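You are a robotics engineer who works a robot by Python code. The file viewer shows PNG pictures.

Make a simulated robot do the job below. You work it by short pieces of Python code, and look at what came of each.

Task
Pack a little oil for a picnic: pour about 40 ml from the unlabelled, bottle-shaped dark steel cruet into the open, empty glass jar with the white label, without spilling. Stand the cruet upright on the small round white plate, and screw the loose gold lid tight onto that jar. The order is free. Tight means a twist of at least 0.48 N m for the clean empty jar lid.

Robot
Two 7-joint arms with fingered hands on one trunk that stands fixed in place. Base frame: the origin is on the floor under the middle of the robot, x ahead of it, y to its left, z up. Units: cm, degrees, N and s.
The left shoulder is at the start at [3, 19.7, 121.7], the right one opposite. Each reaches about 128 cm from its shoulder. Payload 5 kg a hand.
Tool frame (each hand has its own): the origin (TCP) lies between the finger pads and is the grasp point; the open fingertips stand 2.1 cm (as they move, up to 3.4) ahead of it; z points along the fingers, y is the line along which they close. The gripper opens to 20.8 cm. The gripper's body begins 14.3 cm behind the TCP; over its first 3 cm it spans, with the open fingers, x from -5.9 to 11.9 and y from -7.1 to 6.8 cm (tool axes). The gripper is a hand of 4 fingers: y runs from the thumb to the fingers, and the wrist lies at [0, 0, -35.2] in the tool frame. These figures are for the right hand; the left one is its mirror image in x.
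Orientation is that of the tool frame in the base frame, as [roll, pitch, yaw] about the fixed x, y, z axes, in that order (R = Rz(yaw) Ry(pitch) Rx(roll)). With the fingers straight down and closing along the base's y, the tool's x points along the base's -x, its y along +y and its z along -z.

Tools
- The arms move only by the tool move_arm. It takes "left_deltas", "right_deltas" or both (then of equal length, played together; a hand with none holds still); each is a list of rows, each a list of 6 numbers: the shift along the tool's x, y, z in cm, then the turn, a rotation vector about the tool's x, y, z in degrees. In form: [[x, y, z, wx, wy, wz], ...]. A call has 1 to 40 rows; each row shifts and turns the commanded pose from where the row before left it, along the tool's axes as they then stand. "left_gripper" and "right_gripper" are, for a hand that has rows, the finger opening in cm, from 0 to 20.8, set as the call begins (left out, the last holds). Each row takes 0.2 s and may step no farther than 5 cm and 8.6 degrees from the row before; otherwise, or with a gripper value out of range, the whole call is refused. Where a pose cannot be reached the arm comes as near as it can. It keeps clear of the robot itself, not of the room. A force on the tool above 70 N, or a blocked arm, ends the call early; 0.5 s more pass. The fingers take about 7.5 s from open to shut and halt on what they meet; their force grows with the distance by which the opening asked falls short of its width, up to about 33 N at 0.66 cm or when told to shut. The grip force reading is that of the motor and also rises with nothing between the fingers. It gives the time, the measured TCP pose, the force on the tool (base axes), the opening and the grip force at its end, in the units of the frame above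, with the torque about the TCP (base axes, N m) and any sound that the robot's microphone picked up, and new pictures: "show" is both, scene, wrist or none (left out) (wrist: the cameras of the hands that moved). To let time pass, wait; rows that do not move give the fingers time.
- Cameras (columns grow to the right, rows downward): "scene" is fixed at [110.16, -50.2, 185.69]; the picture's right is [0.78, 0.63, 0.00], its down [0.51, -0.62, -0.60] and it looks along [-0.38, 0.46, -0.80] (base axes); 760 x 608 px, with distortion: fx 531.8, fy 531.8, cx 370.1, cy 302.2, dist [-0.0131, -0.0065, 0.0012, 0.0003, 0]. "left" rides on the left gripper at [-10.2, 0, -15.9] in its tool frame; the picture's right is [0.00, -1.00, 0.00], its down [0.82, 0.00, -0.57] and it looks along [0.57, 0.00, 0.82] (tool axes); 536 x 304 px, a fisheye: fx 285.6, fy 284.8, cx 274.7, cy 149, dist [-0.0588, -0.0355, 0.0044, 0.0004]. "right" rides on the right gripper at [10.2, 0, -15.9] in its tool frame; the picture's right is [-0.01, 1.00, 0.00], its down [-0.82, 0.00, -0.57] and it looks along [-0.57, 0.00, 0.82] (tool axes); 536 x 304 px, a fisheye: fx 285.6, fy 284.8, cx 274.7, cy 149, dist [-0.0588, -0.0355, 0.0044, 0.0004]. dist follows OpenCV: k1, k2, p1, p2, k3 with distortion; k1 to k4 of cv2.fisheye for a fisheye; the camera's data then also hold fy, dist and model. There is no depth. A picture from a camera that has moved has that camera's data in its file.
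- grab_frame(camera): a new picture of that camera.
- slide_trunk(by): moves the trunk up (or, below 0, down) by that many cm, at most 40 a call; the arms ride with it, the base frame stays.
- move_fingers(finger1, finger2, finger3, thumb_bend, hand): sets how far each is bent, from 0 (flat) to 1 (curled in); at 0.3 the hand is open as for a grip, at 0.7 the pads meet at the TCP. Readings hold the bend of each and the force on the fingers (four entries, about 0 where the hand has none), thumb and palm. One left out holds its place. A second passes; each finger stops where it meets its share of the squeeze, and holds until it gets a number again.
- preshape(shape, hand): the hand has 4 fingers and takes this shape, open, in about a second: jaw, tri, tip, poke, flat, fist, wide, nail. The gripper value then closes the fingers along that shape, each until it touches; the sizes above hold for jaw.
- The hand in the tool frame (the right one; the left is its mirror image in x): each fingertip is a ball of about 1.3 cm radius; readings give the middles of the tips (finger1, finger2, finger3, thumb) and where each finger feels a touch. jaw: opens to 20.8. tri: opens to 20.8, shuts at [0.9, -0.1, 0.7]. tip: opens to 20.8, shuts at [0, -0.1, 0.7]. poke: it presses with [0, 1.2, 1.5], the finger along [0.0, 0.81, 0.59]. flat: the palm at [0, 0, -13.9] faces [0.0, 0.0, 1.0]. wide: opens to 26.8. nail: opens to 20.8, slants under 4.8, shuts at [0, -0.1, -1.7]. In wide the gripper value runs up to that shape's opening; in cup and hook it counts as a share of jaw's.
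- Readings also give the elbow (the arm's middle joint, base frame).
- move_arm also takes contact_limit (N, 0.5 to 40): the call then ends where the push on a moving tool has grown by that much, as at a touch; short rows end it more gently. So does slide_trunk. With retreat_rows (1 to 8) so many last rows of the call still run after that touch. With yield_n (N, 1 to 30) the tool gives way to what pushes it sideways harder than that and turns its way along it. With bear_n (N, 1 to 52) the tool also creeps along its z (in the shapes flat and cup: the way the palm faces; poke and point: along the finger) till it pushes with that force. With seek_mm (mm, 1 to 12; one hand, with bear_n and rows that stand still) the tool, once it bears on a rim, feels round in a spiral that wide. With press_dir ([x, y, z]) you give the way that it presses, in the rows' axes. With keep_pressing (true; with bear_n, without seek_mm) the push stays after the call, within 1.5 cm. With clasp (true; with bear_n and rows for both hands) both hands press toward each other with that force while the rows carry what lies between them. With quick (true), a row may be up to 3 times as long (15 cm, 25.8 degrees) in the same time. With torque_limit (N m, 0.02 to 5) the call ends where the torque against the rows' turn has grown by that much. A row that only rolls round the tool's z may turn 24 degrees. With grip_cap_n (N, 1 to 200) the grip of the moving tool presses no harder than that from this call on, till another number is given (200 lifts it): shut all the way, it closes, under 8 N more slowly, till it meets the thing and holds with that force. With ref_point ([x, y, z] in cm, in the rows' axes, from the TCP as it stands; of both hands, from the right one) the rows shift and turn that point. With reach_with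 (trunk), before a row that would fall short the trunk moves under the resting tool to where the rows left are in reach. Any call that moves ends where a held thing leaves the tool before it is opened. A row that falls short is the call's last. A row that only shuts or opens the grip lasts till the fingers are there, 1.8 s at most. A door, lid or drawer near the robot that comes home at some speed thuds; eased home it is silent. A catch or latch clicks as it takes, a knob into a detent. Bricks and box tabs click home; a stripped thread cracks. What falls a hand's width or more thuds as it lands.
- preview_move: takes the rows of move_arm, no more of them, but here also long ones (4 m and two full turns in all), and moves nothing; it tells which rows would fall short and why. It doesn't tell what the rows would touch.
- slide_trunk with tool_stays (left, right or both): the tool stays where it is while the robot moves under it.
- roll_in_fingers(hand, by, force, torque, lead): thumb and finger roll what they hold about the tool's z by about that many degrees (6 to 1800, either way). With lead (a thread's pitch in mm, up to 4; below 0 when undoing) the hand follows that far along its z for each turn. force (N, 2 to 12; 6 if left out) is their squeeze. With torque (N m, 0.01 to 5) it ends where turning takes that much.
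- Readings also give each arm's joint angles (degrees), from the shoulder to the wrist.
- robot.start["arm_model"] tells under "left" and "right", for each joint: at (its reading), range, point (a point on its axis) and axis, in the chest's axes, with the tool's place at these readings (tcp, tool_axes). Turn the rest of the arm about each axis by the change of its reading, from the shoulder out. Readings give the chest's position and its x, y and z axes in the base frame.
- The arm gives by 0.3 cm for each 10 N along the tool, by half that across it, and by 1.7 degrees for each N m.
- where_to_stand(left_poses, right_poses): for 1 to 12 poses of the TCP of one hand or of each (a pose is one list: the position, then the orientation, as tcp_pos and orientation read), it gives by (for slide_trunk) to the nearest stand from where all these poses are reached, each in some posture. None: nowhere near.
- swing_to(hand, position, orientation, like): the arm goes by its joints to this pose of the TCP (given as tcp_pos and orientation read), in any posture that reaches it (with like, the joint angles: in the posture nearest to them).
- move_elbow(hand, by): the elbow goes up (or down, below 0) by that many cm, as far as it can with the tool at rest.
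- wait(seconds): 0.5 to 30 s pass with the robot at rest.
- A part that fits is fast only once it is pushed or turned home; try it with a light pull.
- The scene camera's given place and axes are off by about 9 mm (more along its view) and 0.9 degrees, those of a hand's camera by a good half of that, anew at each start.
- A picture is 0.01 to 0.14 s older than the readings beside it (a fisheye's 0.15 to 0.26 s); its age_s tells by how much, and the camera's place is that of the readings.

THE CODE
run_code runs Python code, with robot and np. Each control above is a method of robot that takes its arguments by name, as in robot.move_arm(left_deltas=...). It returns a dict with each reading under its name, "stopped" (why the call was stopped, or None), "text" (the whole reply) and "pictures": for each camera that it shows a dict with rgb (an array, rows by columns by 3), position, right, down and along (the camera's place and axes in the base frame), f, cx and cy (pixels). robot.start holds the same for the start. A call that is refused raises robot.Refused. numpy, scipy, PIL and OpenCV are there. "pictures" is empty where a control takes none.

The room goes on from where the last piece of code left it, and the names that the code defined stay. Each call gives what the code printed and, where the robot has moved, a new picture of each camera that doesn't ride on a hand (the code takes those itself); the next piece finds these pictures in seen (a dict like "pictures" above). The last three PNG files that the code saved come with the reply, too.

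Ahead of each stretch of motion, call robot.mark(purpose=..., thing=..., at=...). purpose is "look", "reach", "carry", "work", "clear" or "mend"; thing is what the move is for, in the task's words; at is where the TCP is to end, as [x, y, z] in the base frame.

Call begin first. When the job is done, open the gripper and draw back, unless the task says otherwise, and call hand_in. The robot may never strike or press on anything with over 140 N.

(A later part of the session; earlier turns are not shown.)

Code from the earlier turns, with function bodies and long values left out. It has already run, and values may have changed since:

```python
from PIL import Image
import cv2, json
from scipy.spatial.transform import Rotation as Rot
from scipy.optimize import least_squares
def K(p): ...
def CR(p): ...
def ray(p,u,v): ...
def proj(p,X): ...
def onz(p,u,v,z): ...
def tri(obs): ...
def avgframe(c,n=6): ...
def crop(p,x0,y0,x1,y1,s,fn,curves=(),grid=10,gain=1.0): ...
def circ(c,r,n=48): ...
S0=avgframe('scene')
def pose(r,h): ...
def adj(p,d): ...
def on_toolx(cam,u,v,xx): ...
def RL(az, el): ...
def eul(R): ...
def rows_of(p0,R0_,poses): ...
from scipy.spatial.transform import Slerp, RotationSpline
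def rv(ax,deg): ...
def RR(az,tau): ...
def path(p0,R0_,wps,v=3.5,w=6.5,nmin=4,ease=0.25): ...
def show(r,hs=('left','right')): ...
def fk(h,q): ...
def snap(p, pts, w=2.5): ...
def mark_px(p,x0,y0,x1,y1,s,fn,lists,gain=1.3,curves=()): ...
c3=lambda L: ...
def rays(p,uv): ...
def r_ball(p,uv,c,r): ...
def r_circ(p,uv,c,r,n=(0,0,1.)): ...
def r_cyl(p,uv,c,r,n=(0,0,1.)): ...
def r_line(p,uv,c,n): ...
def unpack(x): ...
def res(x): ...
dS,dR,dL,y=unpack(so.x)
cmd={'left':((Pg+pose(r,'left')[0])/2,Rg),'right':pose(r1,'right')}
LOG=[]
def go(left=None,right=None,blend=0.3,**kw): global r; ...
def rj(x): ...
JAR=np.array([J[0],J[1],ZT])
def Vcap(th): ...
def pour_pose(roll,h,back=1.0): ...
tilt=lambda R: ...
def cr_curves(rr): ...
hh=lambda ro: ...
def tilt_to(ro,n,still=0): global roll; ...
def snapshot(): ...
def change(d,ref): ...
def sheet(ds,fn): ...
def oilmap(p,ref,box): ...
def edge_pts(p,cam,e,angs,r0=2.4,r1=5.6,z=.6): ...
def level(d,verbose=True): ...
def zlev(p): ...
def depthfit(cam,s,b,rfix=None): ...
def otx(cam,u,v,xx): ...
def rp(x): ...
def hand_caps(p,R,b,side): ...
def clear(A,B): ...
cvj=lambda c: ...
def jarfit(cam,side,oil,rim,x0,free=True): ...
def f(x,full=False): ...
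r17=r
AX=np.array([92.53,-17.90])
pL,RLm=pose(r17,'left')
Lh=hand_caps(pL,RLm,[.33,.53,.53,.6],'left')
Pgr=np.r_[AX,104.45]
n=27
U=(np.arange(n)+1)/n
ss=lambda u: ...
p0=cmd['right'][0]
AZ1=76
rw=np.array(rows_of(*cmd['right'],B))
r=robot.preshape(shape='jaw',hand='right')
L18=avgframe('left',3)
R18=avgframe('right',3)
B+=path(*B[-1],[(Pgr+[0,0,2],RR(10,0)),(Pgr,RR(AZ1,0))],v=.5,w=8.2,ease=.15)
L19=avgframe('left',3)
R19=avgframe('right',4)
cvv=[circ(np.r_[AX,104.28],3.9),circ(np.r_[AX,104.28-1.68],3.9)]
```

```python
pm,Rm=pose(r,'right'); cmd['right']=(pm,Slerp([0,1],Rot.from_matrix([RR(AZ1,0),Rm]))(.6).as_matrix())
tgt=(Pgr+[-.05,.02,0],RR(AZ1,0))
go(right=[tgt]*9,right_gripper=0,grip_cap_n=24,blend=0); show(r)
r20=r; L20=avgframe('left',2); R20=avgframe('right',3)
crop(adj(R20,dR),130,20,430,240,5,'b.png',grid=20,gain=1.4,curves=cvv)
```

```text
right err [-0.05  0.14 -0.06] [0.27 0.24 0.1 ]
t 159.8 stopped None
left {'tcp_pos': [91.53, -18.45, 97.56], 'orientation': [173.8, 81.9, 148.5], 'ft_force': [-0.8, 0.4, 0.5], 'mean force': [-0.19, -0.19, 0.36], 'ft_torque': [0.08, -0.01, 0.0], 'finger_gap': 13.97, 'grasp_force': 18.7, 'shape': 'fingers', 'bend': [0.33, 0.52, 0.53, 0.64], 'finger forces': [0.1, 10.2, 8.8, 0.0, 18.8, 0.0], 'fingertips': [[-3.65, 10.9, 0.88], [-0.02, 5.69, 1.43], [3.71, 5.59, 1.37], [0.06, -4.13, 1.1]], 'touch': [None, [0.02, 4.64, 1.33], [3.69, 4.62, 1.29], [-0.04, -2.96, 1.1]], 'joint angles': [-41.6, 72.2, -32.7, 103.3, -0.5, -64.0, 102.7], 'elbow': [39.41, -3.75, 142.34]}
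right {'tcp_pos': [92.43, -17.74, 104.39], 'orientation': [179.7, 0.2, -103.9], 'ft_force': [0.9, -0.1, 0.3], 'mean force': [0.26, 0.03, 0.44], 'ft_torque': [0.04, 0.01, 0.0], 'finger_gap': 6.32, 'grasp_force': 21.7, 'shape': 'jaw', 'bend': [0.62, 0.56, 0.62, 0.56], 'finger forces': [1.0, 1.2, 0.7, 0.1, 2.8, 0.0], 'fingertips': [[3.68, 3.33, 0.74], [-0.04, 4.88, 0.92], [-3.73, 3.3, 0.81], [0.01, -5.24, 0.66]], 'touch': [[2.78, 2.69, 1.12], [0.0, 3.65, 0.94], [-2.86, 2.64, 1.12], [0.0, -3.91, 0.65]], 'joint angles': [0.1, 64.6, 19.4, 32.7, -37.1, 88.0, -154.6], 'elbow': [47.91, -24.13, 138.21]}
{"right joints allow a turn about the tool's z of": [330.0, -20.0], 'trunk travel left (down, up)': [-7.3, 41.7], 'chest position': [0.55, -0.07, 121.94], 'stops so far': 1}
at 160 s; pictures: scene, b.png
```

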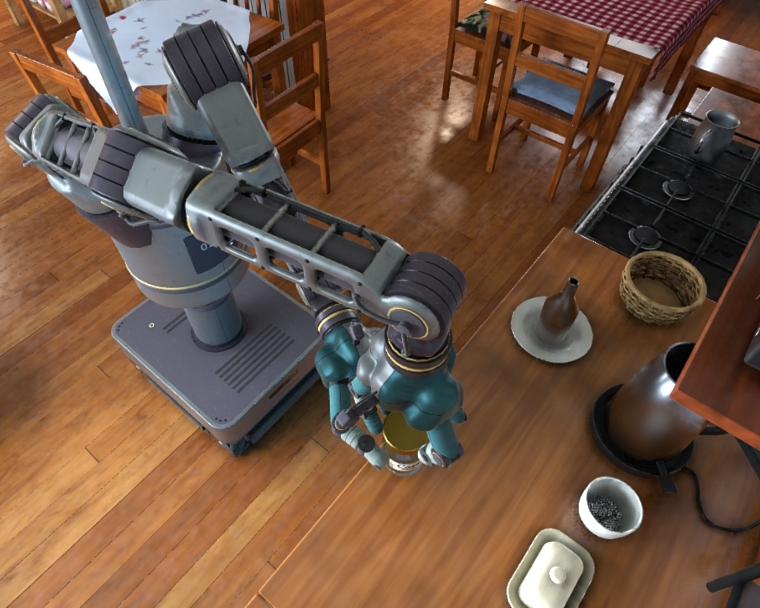

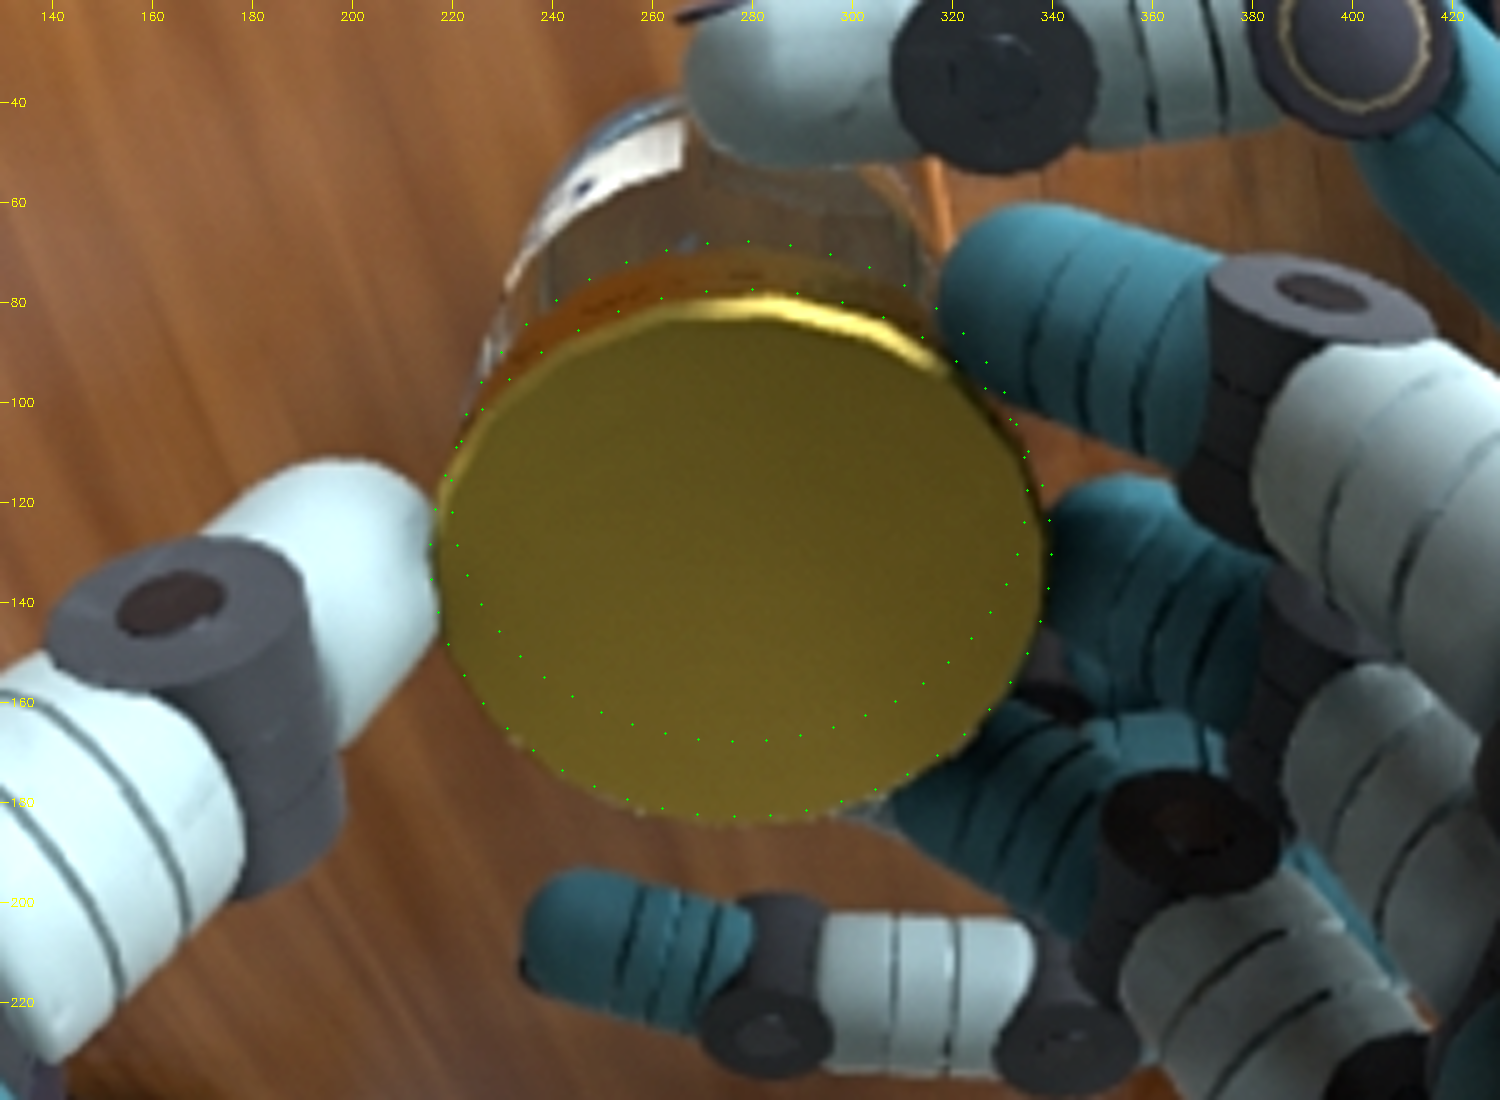

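```python
robot.mark(purpose='work',thing='gold lid',at=(Pgr-[0,0,.8]).round(1).tolist())
def turn(steps,**kw):
    global r
    r=robot.move_arm(right_deltas=[[0,0,0,0,0,float(s)] for s in steps],**kw); LOG.append(r); cmd['right']=pose(r,'right'); show(r)
    R=cmd['right'][1]; print('az',np.degrees(np.arctan2(R[1,1],R[0,1]))-90)
turn([0,0,2,4,6]+[8]*16+[5],bear_n=5,torque_limit=.3)
r21=r; L21=avgframe('left',2); R21=avgframe('right',2)
crop(L21,0,0,536,304,3,'a.png',grid=20,gain=1.3); crop(R21,130,20,430,240,4,'b.png',grid=20,gain=1.4)
```

```text
t 164.9 stopped None
left {'tcp_pos': [91.43, -18.39, 97.57], 'orientation': [173.8, 81.9, 148.5], 'ft_force': [-0.7, 1.4, -0.8], 'ft_torque': [0.06, 0.0, -0.03], 'finger_gap': 13.97, 'grasp_force': 18.7, 'shape': 'fingers', 'bend': [0.33, 0.52, 0.53, 0.64], 'finger forces': [0.0, 10.4, 8.9, 0.0, 18.5, 0.0], 'fingertips': [[-3.65, 10.9, 0.88], [-0.02, 5.69, 1.43], [3.71, 5.59, 1.37], [0.06, -4.13, 1.1]], 'touch': [None, [-0.01, 4.72, 1.3], [3.7, 4.63, 1.27], [0.0, -2.89, 1.09]], 'joint angles': [-41.5, 72.1, -32.7, 103.3, -0.7, -64.0, 102.6], 'elbow': [39.55, -3.63, 142.7]}
right {'tcp_pos': [92.52, -17.91, 104.24], 'orientation': [179.5, -0.1, 110.8], 'ft_force': [1.3, -1.2, 4.8], 'ft_torque': [-0.03, -0.17, 0.08], 'finger_gap': 6.07, 'grasp_force': 24.2, 'shape': 'jaw', 'bend': [0.62, 0.56, 0.63, 0.56], 'finger forces': [7.5, 8.9, 7.6, 0.0, 22.0, 0.0], 'fingertips': [[3.72, 3.24, 0.8], [-0.01, 4.77, 0.88], [-3.7, 3.09, 0.79], [-0.05, -5.09, 0.62]], 'touch': [[2.85, 2.7, 1.03], [-0.04, 3.83, 0.86], [-2.82, 2.54, 1.05], [0.0, -3.91, 0.62]], 'joint angles': [-4.8, 63.1, 0.9, 34.5, -20.7, 84.0, -13.4], 'elbow': [47.44, -22.14, 140.2]}
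{"right joints allow a turn about the tool's z of": [190.0, -160.0], 'trunk travel left (down, up)': [-7.3, 41.7], 'chest position': [0.51, -0.06, 121.94], 'stops so far': 1}
az -69.20087268633596
at 165 s; pictures: scene, a.png, b.png
```

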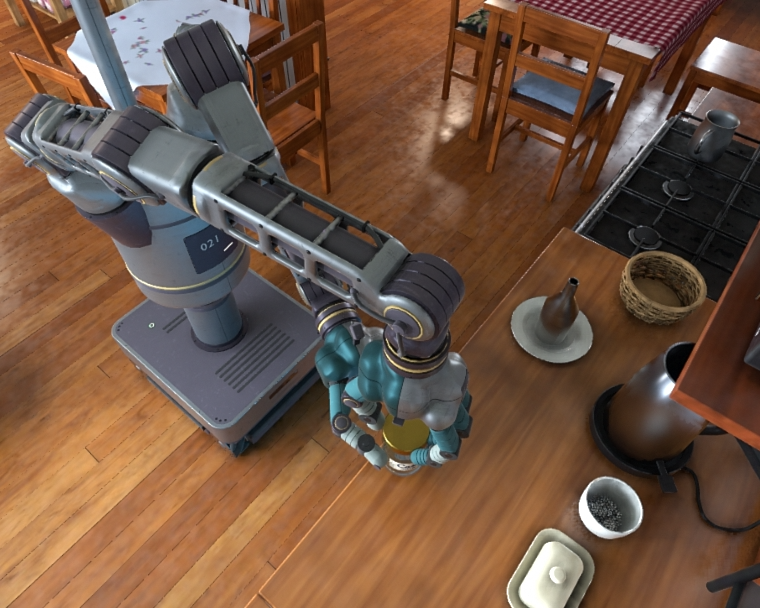

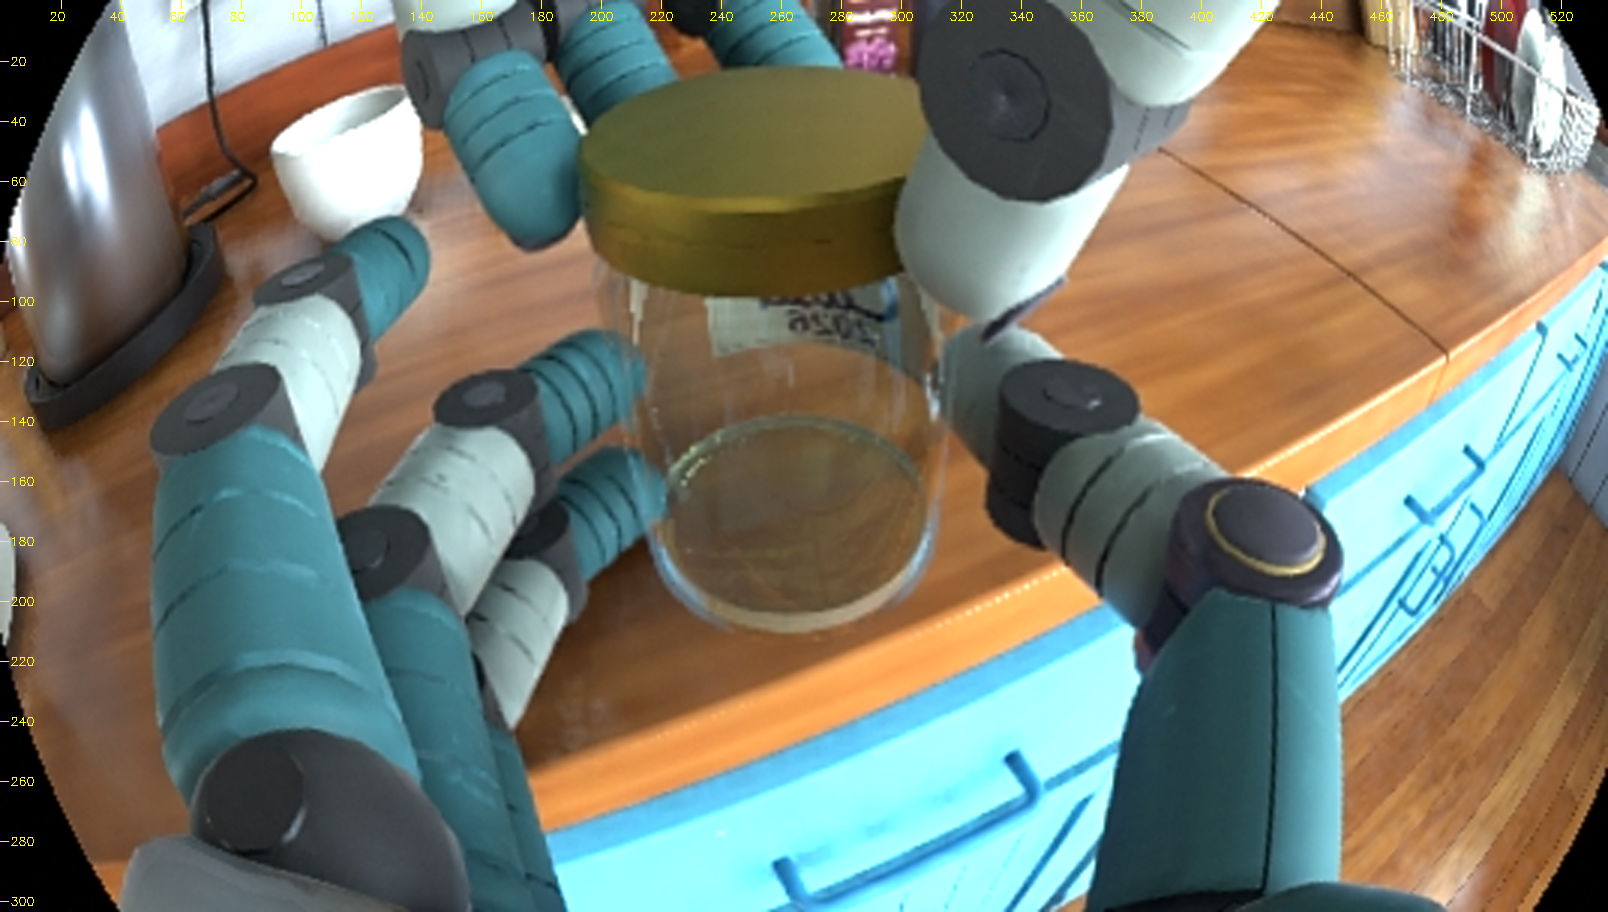

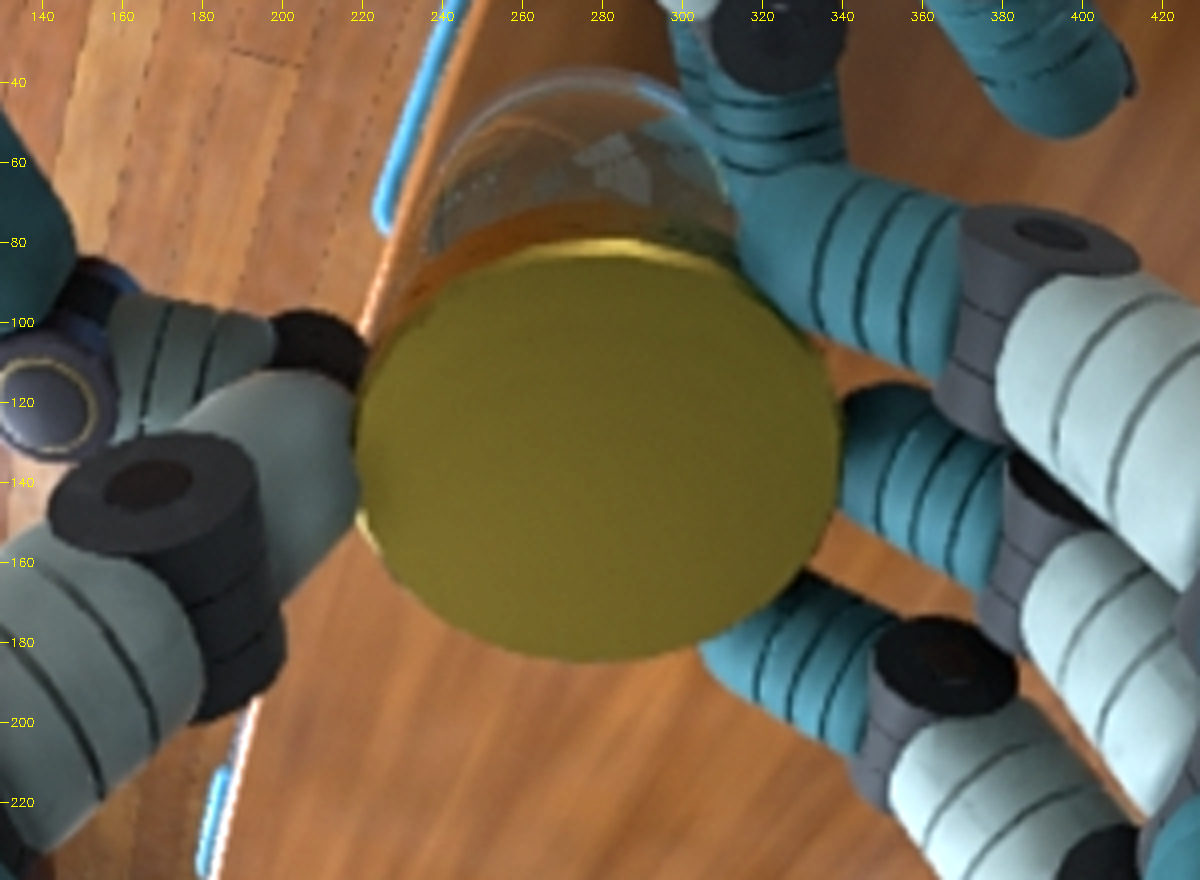

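```python
turn([3,6]+[8]*10+[6]*15+[3],bear_n=5,torque_limit=.3)
r22=r; L22=avgframe('left',2); R22=avgframe('right',2)
crop(L22,0,0,536,304,3,'a.png',grid=20,gain=1.3); crop(R22,130,20,430,240,4,'b.png',grid=20,gain=1.4)
```

```text
t 168.9 stopped stopped in row 18 (right hand): the torque grew by the amount asked; the commanded pose is now the measured one
left {'tcp_pos': [91.44, -18.38, 97.58], 'orientation': [171.8, 81.6, 146.1], 'ft_force': [1.1, 0.1, 0.4], 'ft_torque': [0.06, -0.02, 0.22], 'finger_gap': 13.98, 'grasp_force': 19.2, 'shape': 'fingers', 'bend': [0.33, 0.52, 0.53, 0.64], 'finger forces': [0.0, 10.6, 9.2, 0.0, 18.6, 0.0], 'fingertips': [[-3.65, 10.9, 0.88], [-0.02, 5.69, 1.43], [3.71, 5.59, 1.37], [0.06, -4.13, 1.1]], 'touch': [None, [-0.03, 4.69, 1.3], [3.71, 4.49, 1.24], [0.04, -2.87, 1.11]], 'joint angles': [-41.4, 72.0, -32.7, 103.3, -1.3, -64.1, 102.5], 'elbow': [39.28, -3.94, 142.6]}
right {'tcp_pos': [92.5, -17.96, 104.08], 'orientation': [179.8, -0.1, -2.9], 'ft_force': [-0.7, -0.2, 0.1], 'ft_torque': [-0.02, 0.03, -0.16], 'finger_gap': 6.02, 'grasp_force': 24.2, 'shape': 'jaw', 'bend': [0.63, 0.56, 0.63, 0.56], 'finger forces': [7.9, 9.1, 8.5, 0.0, 22.9, 0.0], 'fingertips': [[3.6, 3.21, 0.78], [-0.01, 4.77, 0.88], [-3.7, 3.09, 0.79], [-0.05, -5.09, 0.62]], 'touch': [[2.94, 2.72, 0.92], [-0.09, 3.81, 0.95], [-2.8, 2.48, 1.07], [-0.06, -3.87, 0.62]], 'joint angles': [-9.5, 63.9, -15.2, 34.0, -6.9, 83.5, 96.3], 'elbow': [47.07, -19.96, 140.59]}
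{"right joints allow a turn about the tool's z of": [80.0, -280.0], 'trunk travel left (down, up)': [-7.3, 41.7], 'chest position': [0.54, -0.06, 121.94], 'stops so far': 1, 'stopped in row 18 (right hand)': 'the torque grew by the amount asked; the commanded pose is now the measured one'}
az -182.90034906709093
at 169 s; pictures: scene, a.png, b.png
```

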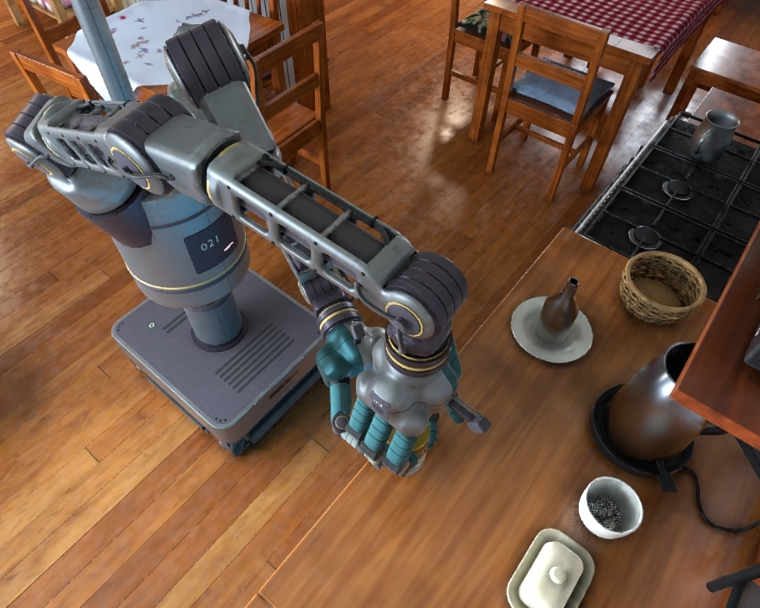

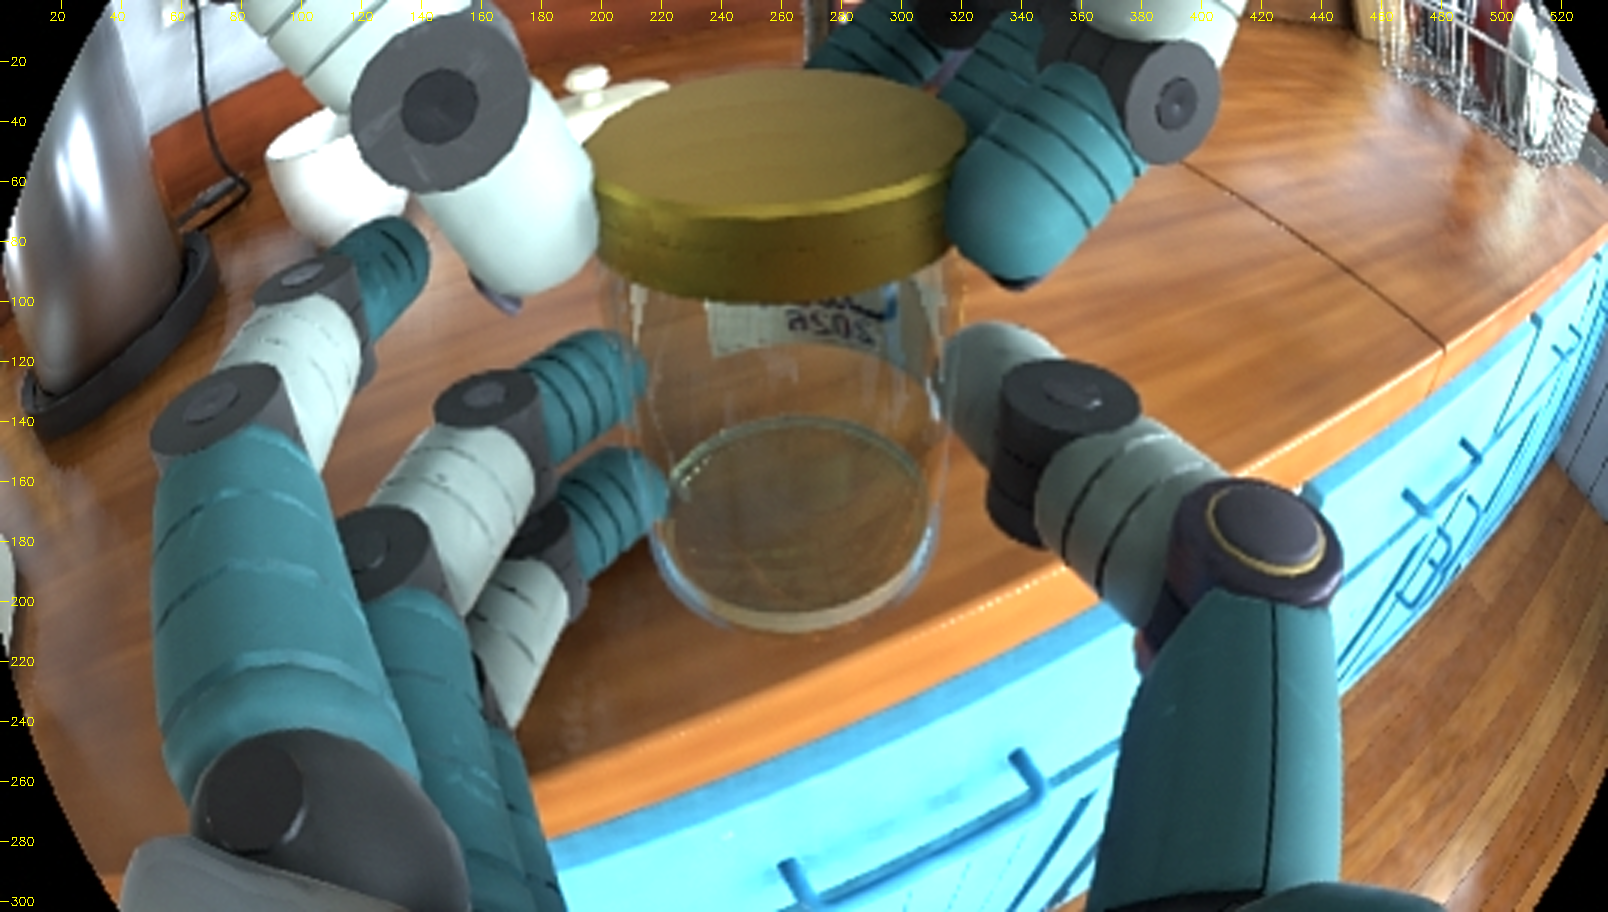

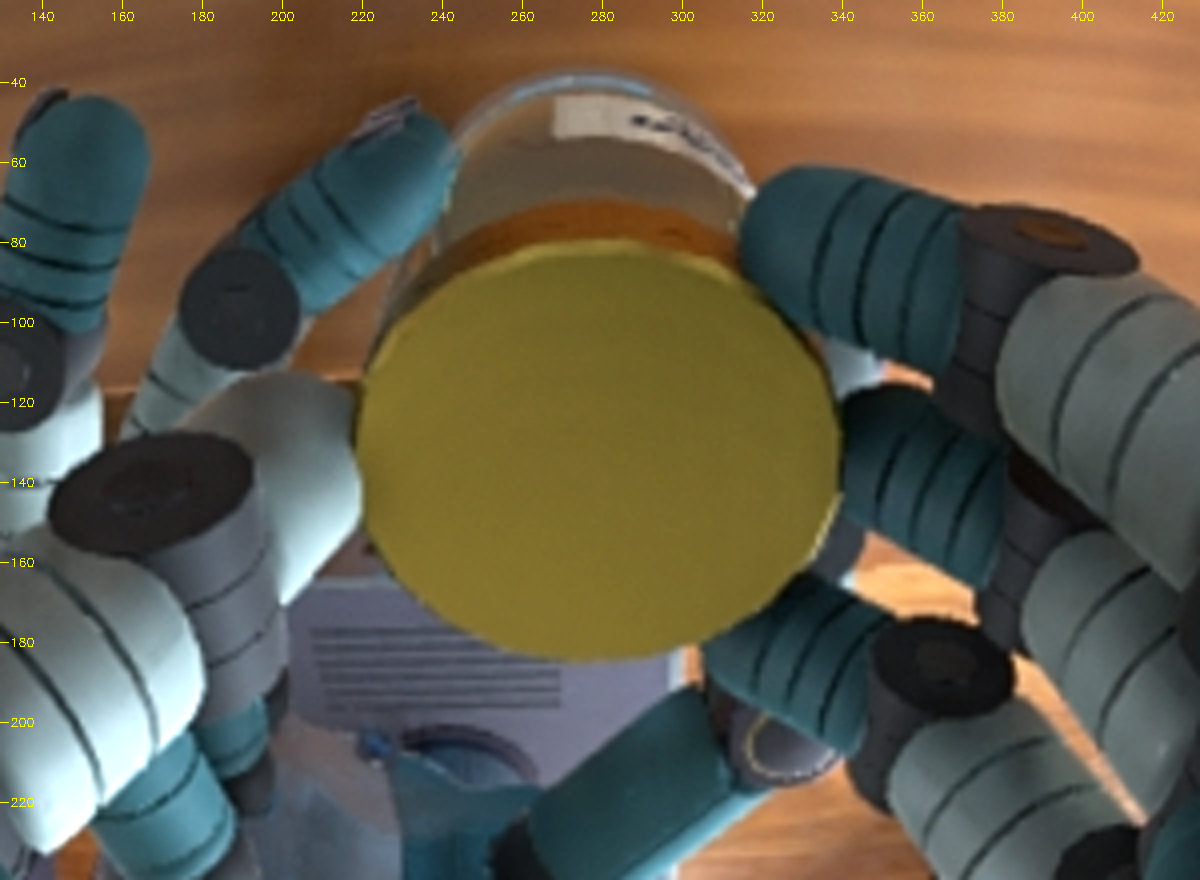

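```python
tq=r['right_ft_torque'][2]; step=2.6; tot=0
for i in range(12):
    r=robot.move_arm(right_deltas=[[0,0,0.003,0,0,step/3]]*3,torque_limit=float(max(.15,.95-tq))); LOG.append(r); tot+=step
    t2=r['right_ft_torque'][2]; slope=max((t2-tq)/step,.03); tq=t2
    print(r['clock'],round(tot,1),r['stopped'],r['right_orientation'],r['right_ft_torque'],r['left_ft_torque'],r['right_ft_force'],[k for k in r if 'sound' in k.lower() or 'heard' in k.lower()])
    if r['stopped'] or min(tq,-r['left_ft_torque'][2]+.05)>=.66: break
    step=float(np.clip((.72-tq)/slope,.8,4))
cmd['right']=pose(r,'right'); print(r['text'])
r23=r; L23=avgframe('left',2); crop(L23,0,0,536,304,3,'a.png',grid=20,gain=1.3)
```

```text
169.7 2.6 None [179.6, -0.2, -4.8] [-0.19, 0.02, 0.25] [0.06, -0.05, -0.24] [0.4, -1.5, 1.6] []
170.6 5.6 None [179.6, -0.4, -7.6] [-0.12, 0.03, 0.73] [0.05, -0.13, -0.63] [0.8, -1.8, 1.9] []
clock: 170.6
left_tcp_pos: [91.37, -18.41, 97.48]
left_orientation: [172.0, 81.8, 145.0]
left_ft_force: [-0.5, 0.9, -0.6]
left_ft_torque: [0.05, -0.13, -0.63]
left_finger_gap: 13.85
left_grasp_force: 20.9
left_shape: fingers
left_bend: [0.33, 0.52, 0.52, 0.64]
left_finger forces: [0.1, 11.2, 9.8, 0.0, 20.2, 0.1]
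left_fingertips: [[-3.65, 10.9, 0.88], [0.06, 5.83, 1.4], [3.61, 5.69, 1.4], [0.0, -4.03, 1.02]]
left_touch: [-, [-0.02, 4.81, 1.32], [3.7, 4.69, 1.33], [-0.02, -2.83, 1.21]]
left_joint angles: [-40.8, 72.0, -32.9, 103.3, -3.2, -64.8, 103.1]
left_elbow: [39.77, -3.63, 142.65]
right_tcp_pos: [92.47, -17.93, 104.06]
right_orientation: [179.6, -0.4, -7.6]
right_ft_force: [0.8, -1.8, 1.9]
right_ft_torque: [-0.12, 0.03, 0.73]
right_finger_gap: 6.02
right_grasp_force: 23.5
right_shape: jaw
right_bend: [0.63, 0.56, 0.63, 0.56]
right_finger forces: [11.2, 9.8, 6.7, 0.0, 22.5, 0.0]
right_fingertips: [[3.6, 3.21, 0.78], [-0.01, 4.77, 0.88], [-3.7, 3.09, 0.79], [-0.05, -5.09, 0.62]]
right_touch: [[2.88, 2.68, 1.06], [0.04, 3.78, 0.95], [-2.78, 2.46, 1.02], [-0.02, -3.91, 0.54]]
right_joint angles: [-10.0, 63.4, -15.9, 35.3, -6.4, 82.6, 101.0]
right_elbow: [47.31, -19.43, 140.97]
right joints allow a turn about the tool's z of: [70.0, -280.0]
trunk travel left (down, up): [-7.3, 41.7]
chest position: [0.55, -0.05, 121.94]
chest axes: [[1.0, 0.0, -0.0051], [0.0, 1.0, 0.0011], [0.0051, -0.0011, 1.0]]
stops so far: 1
at 171 s; pictures: scene, a.png
```

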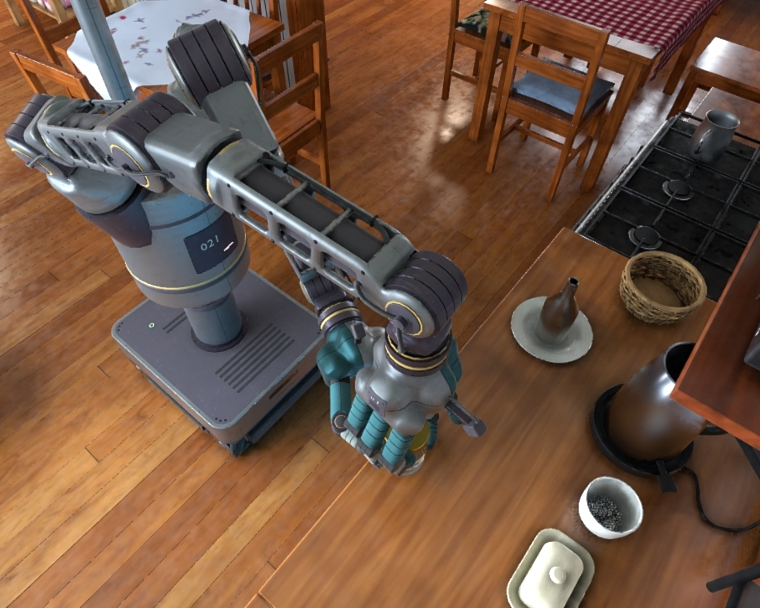

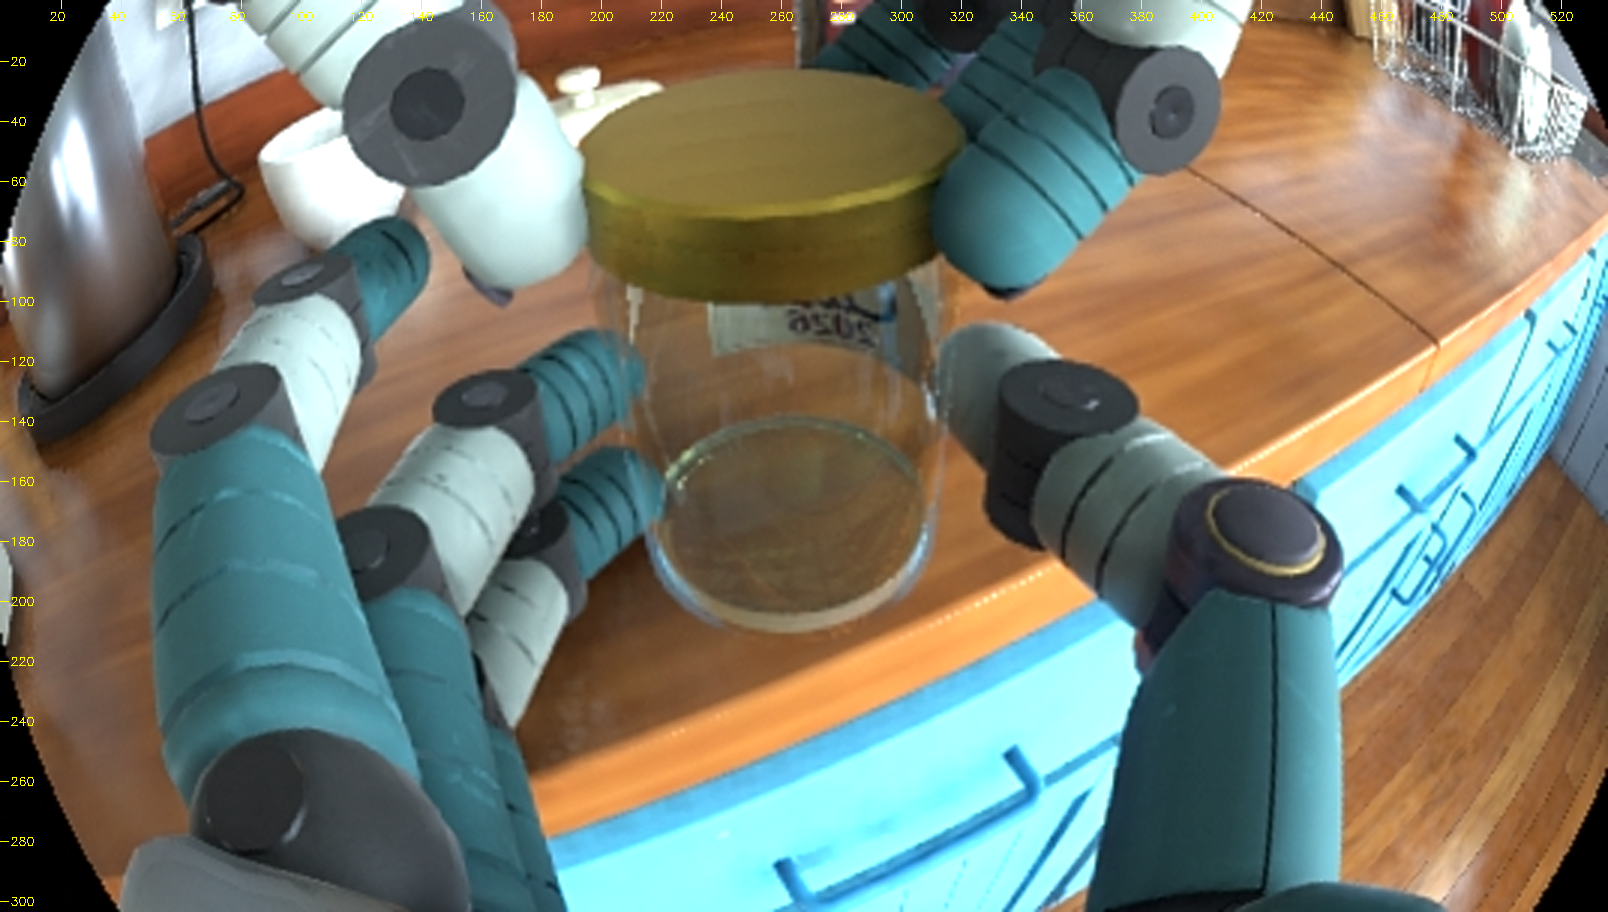

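```python
p0,R0_=cmd['right']; R0_=R0_@rv([0,0,1],1.2); cmd['right']=(p0,R0_)
Pend=np.array([78,-40,116.])
B=path(p0,R0_,[(p0+[0,0,4],rv([0,1,0],-4)@R0_),(p0+[-3,-8,7],rv([0,1,0],-6)@R0_),(Pend,rv([0,1,0],-6)@R0_)],v=2.4)
Lh=hand_caps(*pose(r,'left'),[.33,.53,.53,.6],'left')
cl=[clear(Lh,hand_caps(*b,[.5]*4,'right'))[0] for b in B]; pv=robot.preview_move(right_deltas=rows_of(p0,R0_,B)); print(cl,pv['text'])
assert min(cl)>1 and 'every row is in reach' in pv['text']
robot.mark(purpose='clear',thing='gold lid',at=Pend.tolist())
go(right=[cmd['right']],right_gripper=9.6,blend=0); show(r,['right'])
assert max(r['right_finger forces'])<1
go(right=B,right_gripper=12); show(r)
L24=avgframe('left',4); r24=r; crop(L24,150,0,400,230,4,'a.png',grid=20,gain=1.3)
```

```text
[1.4, 1.9, 2.9, 4.0, 5.5, 7.7, 10.2, 10.4, 10.7, 11.3, 12.0, 12.9, 13.7, 14.7, 15.7, 16.4, 16.9, 17.0] every row is in reach
right fingertips at the last pose, as now bent (base frame): [[81.4, -43.8, 115.6], [77.5, -44.9, 115.0], [74.1, -42.7, 114.8], [78.9, -35.1, 115.5]]
right err [0.04 0.02 0.01] [0.22 0.18 0.3 ]
t 172.2 stopped None
right {'tcp_pos': [92.51, -17.91, 104.07], 'orientation': [179.8, -0.2, -8.5], 'ft_force': [0.3, 0.2, 0.0], 'mean force': [0.83, -0.22, 0.58], 'ft_torque': [0.02, 0.0, 0.03], 'finger_gap': 9.73, 'grasp_force': 0.1, 'shape': 'jaw', 'bend': [0.51, 0.51, 0.52, 0.51], 'finger forces': [0.0, 0.0, 0.0, 0.1, 0.1, 0.0], 'fingertips': [[3.7, 6.14, 0.82], [-0.01, 6.06, 0.94], [-3.72, 5.99, 0.75], [-0.04, -6.56, 0.65]], 'joint angles': [-9.8, 63.5, -15.9, 34.9, -6.2, 82.8, 101.7], 'elbow': [47.4, -19.55, 140.8]}
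{"right joints allow a turn about the tool's z of": [70.0, -280.0], 'trunk travel left (down, up)': [-7.3, 41.7], 'chest position': [0.56, -0.05, 121.94], 'stops so far': 1}
right err [ 0.03 -0.1  -0.1 ] [0.32 0.29 0.28]
t 176.7 stopped None
left {'tcp_pos': [91.42, -18.39, 97.48], 'orientation': [172.3, 81.7, 146.2], 'ft_force': [0.2, -0.7, -0.3], 'ft_torque': [0.04, -0.01, -0.03], 'finger_gap': 13.88, 'grasp_force': 18.2, 'shape': 'fingers', 'bend': [0.33, 0.52, 0.52, 0.64], 'finger forces': [0.0, 10.4, 8.7, 0.1, 19.1, 0.1], 'fingertips': [[-3.65, 10.9, 0.88], [-0.06, 5.69, 1.43], [3.76, 5.58, 1.47], [0.01, -4.11, 0.98]], 'touch': [None, [0.02, 4.69, 1.36], [3.59, 4.6, 1.37], [0.02, -2.76, 1.12]], 'joint angles': [-41.1, 72.0, -32.7, 103.3, -1.8, -64.3, 102.7], 'elbow': [39.46, -3.69, 142.57]}
right {'tcp_pos': [78.03, -40.1, 115.9], 'orientation': [-179.2, -6.0, -8.6], 'ft_force': [0.2, -0.1, 0.2], 'ft_torque': [-0.01, -0.01, -0.03], 'finger_gap': 11.96, 'grasp_force': 0.1, 'shape': 'jaw', 'bend': [0.47, 0.47, 0.47, 0.47], 'finger forces': [0.0, 0.0, 0.1, 0.1, 0.1, 0.0], 'fingertips': [[3.63, 7.2, 0.81], [-0.01, 7.25, 0.95], [-3.63, 7.34, 0.8], [0.0, -7.47, 0.62]], 'joint angles': [-5.4, 30.3, -20.0, 73.1, -9.2, 67.9, 89.1], 'elbow': [30.85, -31.92, 159.19]}
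{"right joints allow a turn about the tool's z of": [110.0, -280.0], 'trunk travel left (down, up)': [-7.3, 41.7], 'chest position': [0.5, -0.24, 121.91], 'stops so far': 1}
at 177 s; pictures: scene, a.png
```

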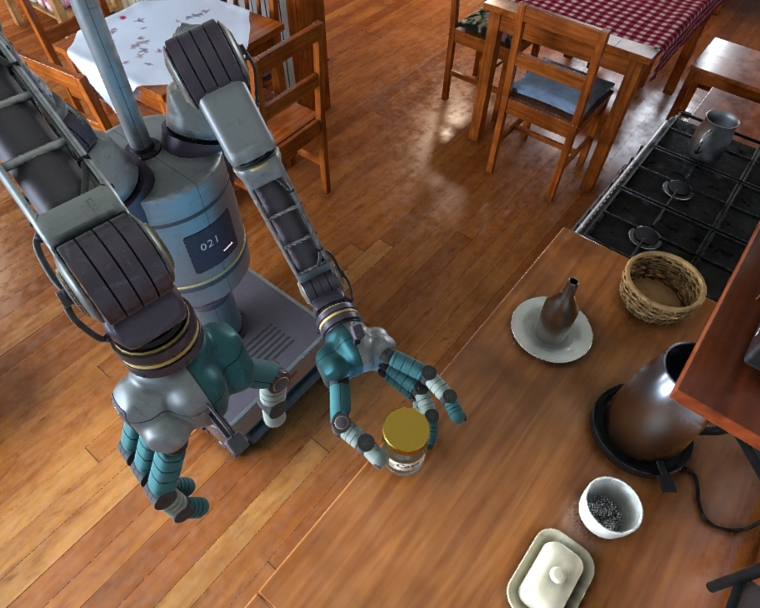

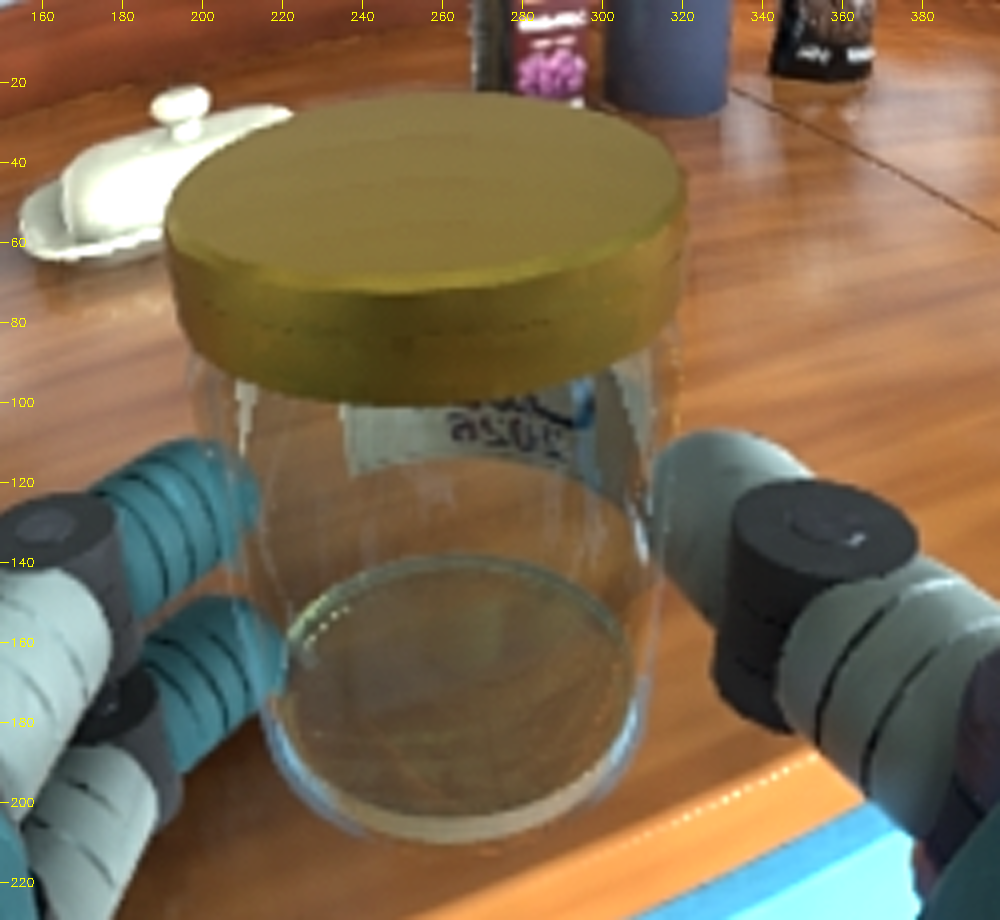

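```python
L24c=adj(L24,dL)
lb=snap(L24,[(197,87),(206,93),(220,98),(238,100.3),(256,100.3),(275,98),(293,94),(308,88),(316,82)],2)
lt=snap(L24,[(193,48),(201,39),(216,31.5),(236,26),(258,23),(280,23.3),(298,27),(312,33),(319,40)],2)
def f(x):
    n=np.array([x[3],x[4],1.]); n/=np.linalg.norm(n); return np.r_[r_circ(L24c,lb,x[:3],3.92,n),r_circ(L24c,lt,x[:3]+1.73*n,3.86,n)]
s=least_squares(f,[92.7,-18,102.5,0,0],loss='soft_l1'); print('lid bottom',s.x[:3],'tilt',np.degrees(s.x[3:]))
assert np.hypot(*np.degrees(s.x[3:]))<2
p0,R0_=cmd['left']=pose(r,'left'); dJ=np.r_[JAR[:2]-[92.7,-18.0],0]
robot.mark(purpose='carry',thing='glass jar',at=(p0+dJ).round(1).tolist())
A=path(p0,R0_,[(p0+[.2,0,.8],R0_),(p0+.2*dJ+[0,0,1.1],R0_),(p0+.88*dJ+[0,0,1.0],R0_),(p0+dJ+[0,0,.6],R0_)],v=1.3)
go(left=A); print(r['stopped'],r['left_ft_force'])
if not r['stopped']:
    p0,R0_=cmd['left']
    go(left=[(p0-[0,0,.12*i],R0_) for i in range(1,11)],contact_limit=3.2); show(r,['left'])
```

```text
lid bottom [ 92.85 -17.99 102.57] tilt [-0.89  0.39]
left err [ 0.06 -0.09  0.07] [-0.1   0.06  0.11]
None [0.2, 0.3, -2.6]
t 182.2 stopped stopped in row 8 (left hand): the force on the tool changed by as much as was asked; the commanded pose now lies on the row's line, as far along as the tool got
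left {'tcp_pos': [104.53, -15.19, 97.56], 'orientation': [172.3, 81.6, 146.4], 'ft_force': [0.5, -0.2, -0.7], 'ft_torque': [0.02, 0.0, 0.0], 'finger_gap': 13.88, 'grasp_force': 19.2, 'shape': 'fingers', 'bend': [0.33, 0.52, 0.52, 0.64], 'finger forces': [0.0, 10.3, 8.7, 0.0, 18.9, 0.0], 'fingertips': [[-3.65, 10.9, 0.88], [-0.06, 5.69, 1.43], [3.76, 5.58, 1.47], [0.01, -4.11, 0.98]], 'touch': [None, [-0.04, 4.72, 1.36], [3.7, 4.65, 1.41], [0.03, -2.78, 1.11]], 'joint angles': [-31.6, 76.1, -33.8, 82.4, -10.4, -52.3, 108.3], 'elbow': [44.6, 1.36, 137.21]}
{"left joints allow a turn about the tool's z of": [340.0, -220.0], 'trunk travel left (down, up)': [-7.2, 41.8], 'chest position': [0.56, -0.26, 121.81], 'stops so far': 1, 'stopped in row 8 (left hand)': "the force on the tool changed by as much as was asked; the commanded pose now lies on the row's line, as far along as the tool got"}
at 182 s; pictures: scene
```

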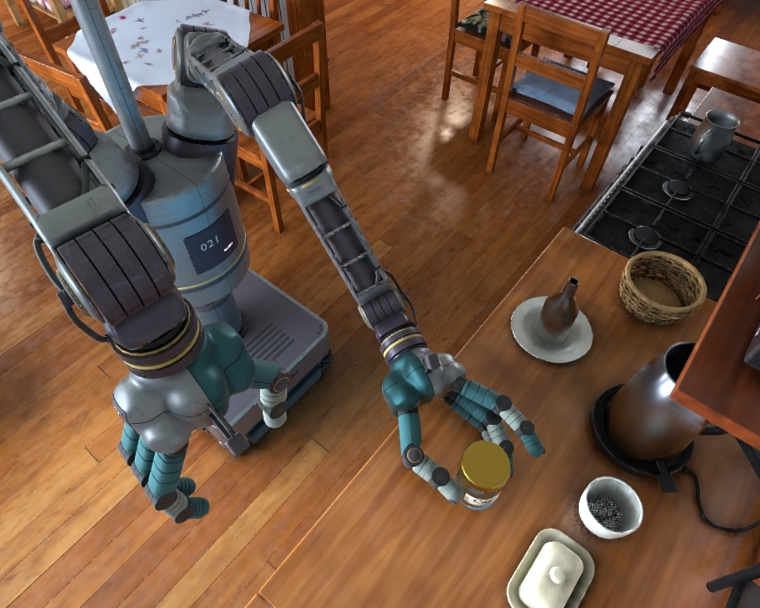

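```python
p0,R0_=cmd['left']; Pe=np.array([80,-2,109.])
robot.mark(purpose='clear',thing='glass jar',at=Pe.tolist())
r=robot.move_fingers(hand='left',finger2=.4,finger3=.4,thumb_bend=.42); show(r,['left'])
ft=np.array(r['left_fingertips'])
assert max(r['left_finger forces'])<1 and ft[1,1]>6.8 and ft[3,1]<-5.5
A=path(p0,R0_,[(p0-9*R0_[:,2]+[0,0,.8],R0_),(Pe,R0_)],v=2.6)
go(left=A); show(r)
Sf=avgframe('scene',4); Lf=avgframe('left',4)
a=cv2.resize(S0['rgb'][230:608,330:760],None,fx=2,fy=2,interpolation=cv2.INTER_CUBIC); b=cv2.resize(Sf['rgb'][230:608,330:760],None,fx=2,fy=2,interpolation=cv2.INTER_CUBIC)
Image.fromarray(np.hstack([a,b])).save('a.png'); crop(Lf,0,0,536,304,3,'b.png',grid=0,gain=1.3); crop(Sf,430,265,620,530,5,'c.png',grid=0,gain=1.2)
print({k for q in LOG for k in q if not k.startswith(('left','right','stop'))})
```

```text
t 183.4 stopped None
left {'tcp_pos': [104.66, -15.24, 97.36], 'orientation': [172.5, 81.7, 146.7], 'ft_force': [0.6, -0.1, -0.6], 'mean force': [-0.27, -0.13, -0.1], 'ft_torque': [-0.02, 0.0, 0.04], 'finger_gap': 18.45, 'grasp_force': 0.2, 'shape': 'fingers', 'bend': [0.33, 0.4, 0.4, 0.41], 'finger forces': [0.0, 0.0, 0.0, 0.0, 0.1, 0.0], 'fingertips': [[-3.65, 10.9, 0.88], [-0.02, 9.06, 0.9], [3.65, 9.08, 0.89], [-0.03, -8.81, 0.61]], 'joint angles': [-31.6, 76.2, -33.8, 82.4, -10.3, -52.4, 108.2], 'elbow': [44.6, 1.36, 137.21]}
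{'trunk travel left (down, up)': [-7.2, 41.8], 'chest position': [0.55, -0.25, 121.81], 'stops so far': 1}
left err [ 0.12  0.27 -0.12] [-0.02  0.02  0.  ]
t 186.9 stopped None
left {'tcp_pos': [80.12, -1.73, 108.88], 'orientation': [172.5, 81.6, 146.6], 'ft_force': [-0.4, -0.3, -0.2], 'ft_torque': [-0.03, -0.03, -0.01], 'finger_gap': 18.51, 'grasp_force': 0.1, 'shape': 'fingers', 'bend': [0.33, 0.4, 0.4, 0.4], 'finger forces': [0.0, 0.0, 0.0, 0.2, 0.0, 0.1], 'fingertips': [[-3.65, 10.9, 0.88], [-0.03, 9.1, 0.77], [3.79, 9.09, 0.88], [-0.03, -8.81, 0.61]], 'joint angles': [-40.5, 50.6, -41.7, 130.6, -18.0, -74.7, 103.0], 'elbow': [34.38, 7.33, 155.99]}
right {'tcp_pos': [78.04, -40.11, 115.86], 'orientation': [-179.2, -6.0, -8.6], 'ft_force': [0.4, -0.3, 0.0], 'ft_torque': [0.0, 0.0, -0.02], 'finger_gap': 11.96, 'grasp_force': 0.0, 'shape': 'jaw', 'bend': [0.47, 0.47, 0.47, 0.47], 'finger forces': [0.1, 0.0, 0.0, 0.0, 0.0, 0.0], 'fingertips': [[3.63, 7.2, 0.81], [-0.01, 7.25, 0.95], [-3.63, 7.34, 0.8], [0.0, -7.47, 0.62]], 'joint angles': [-5.3, 30.5, -19.9, 72.8, -9.1, 68.1, 88.9], 'elbow': [31.03, -32.06, 159.32]}
{"left joints allow a turn about the tool's z of": [350.0, -230.0], 'trunk travel left (down, up)': [-7.2, 41.8], 'chest position': [0.4, -0.12, 121.82], 'stops so far': 1}
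{'trunk travel left (down, up)', 'pictures', 'chest position', 'text', 'clock', 'chest axes'}
at 187 s; pictures: scene, a.png, b.png, c.png
```

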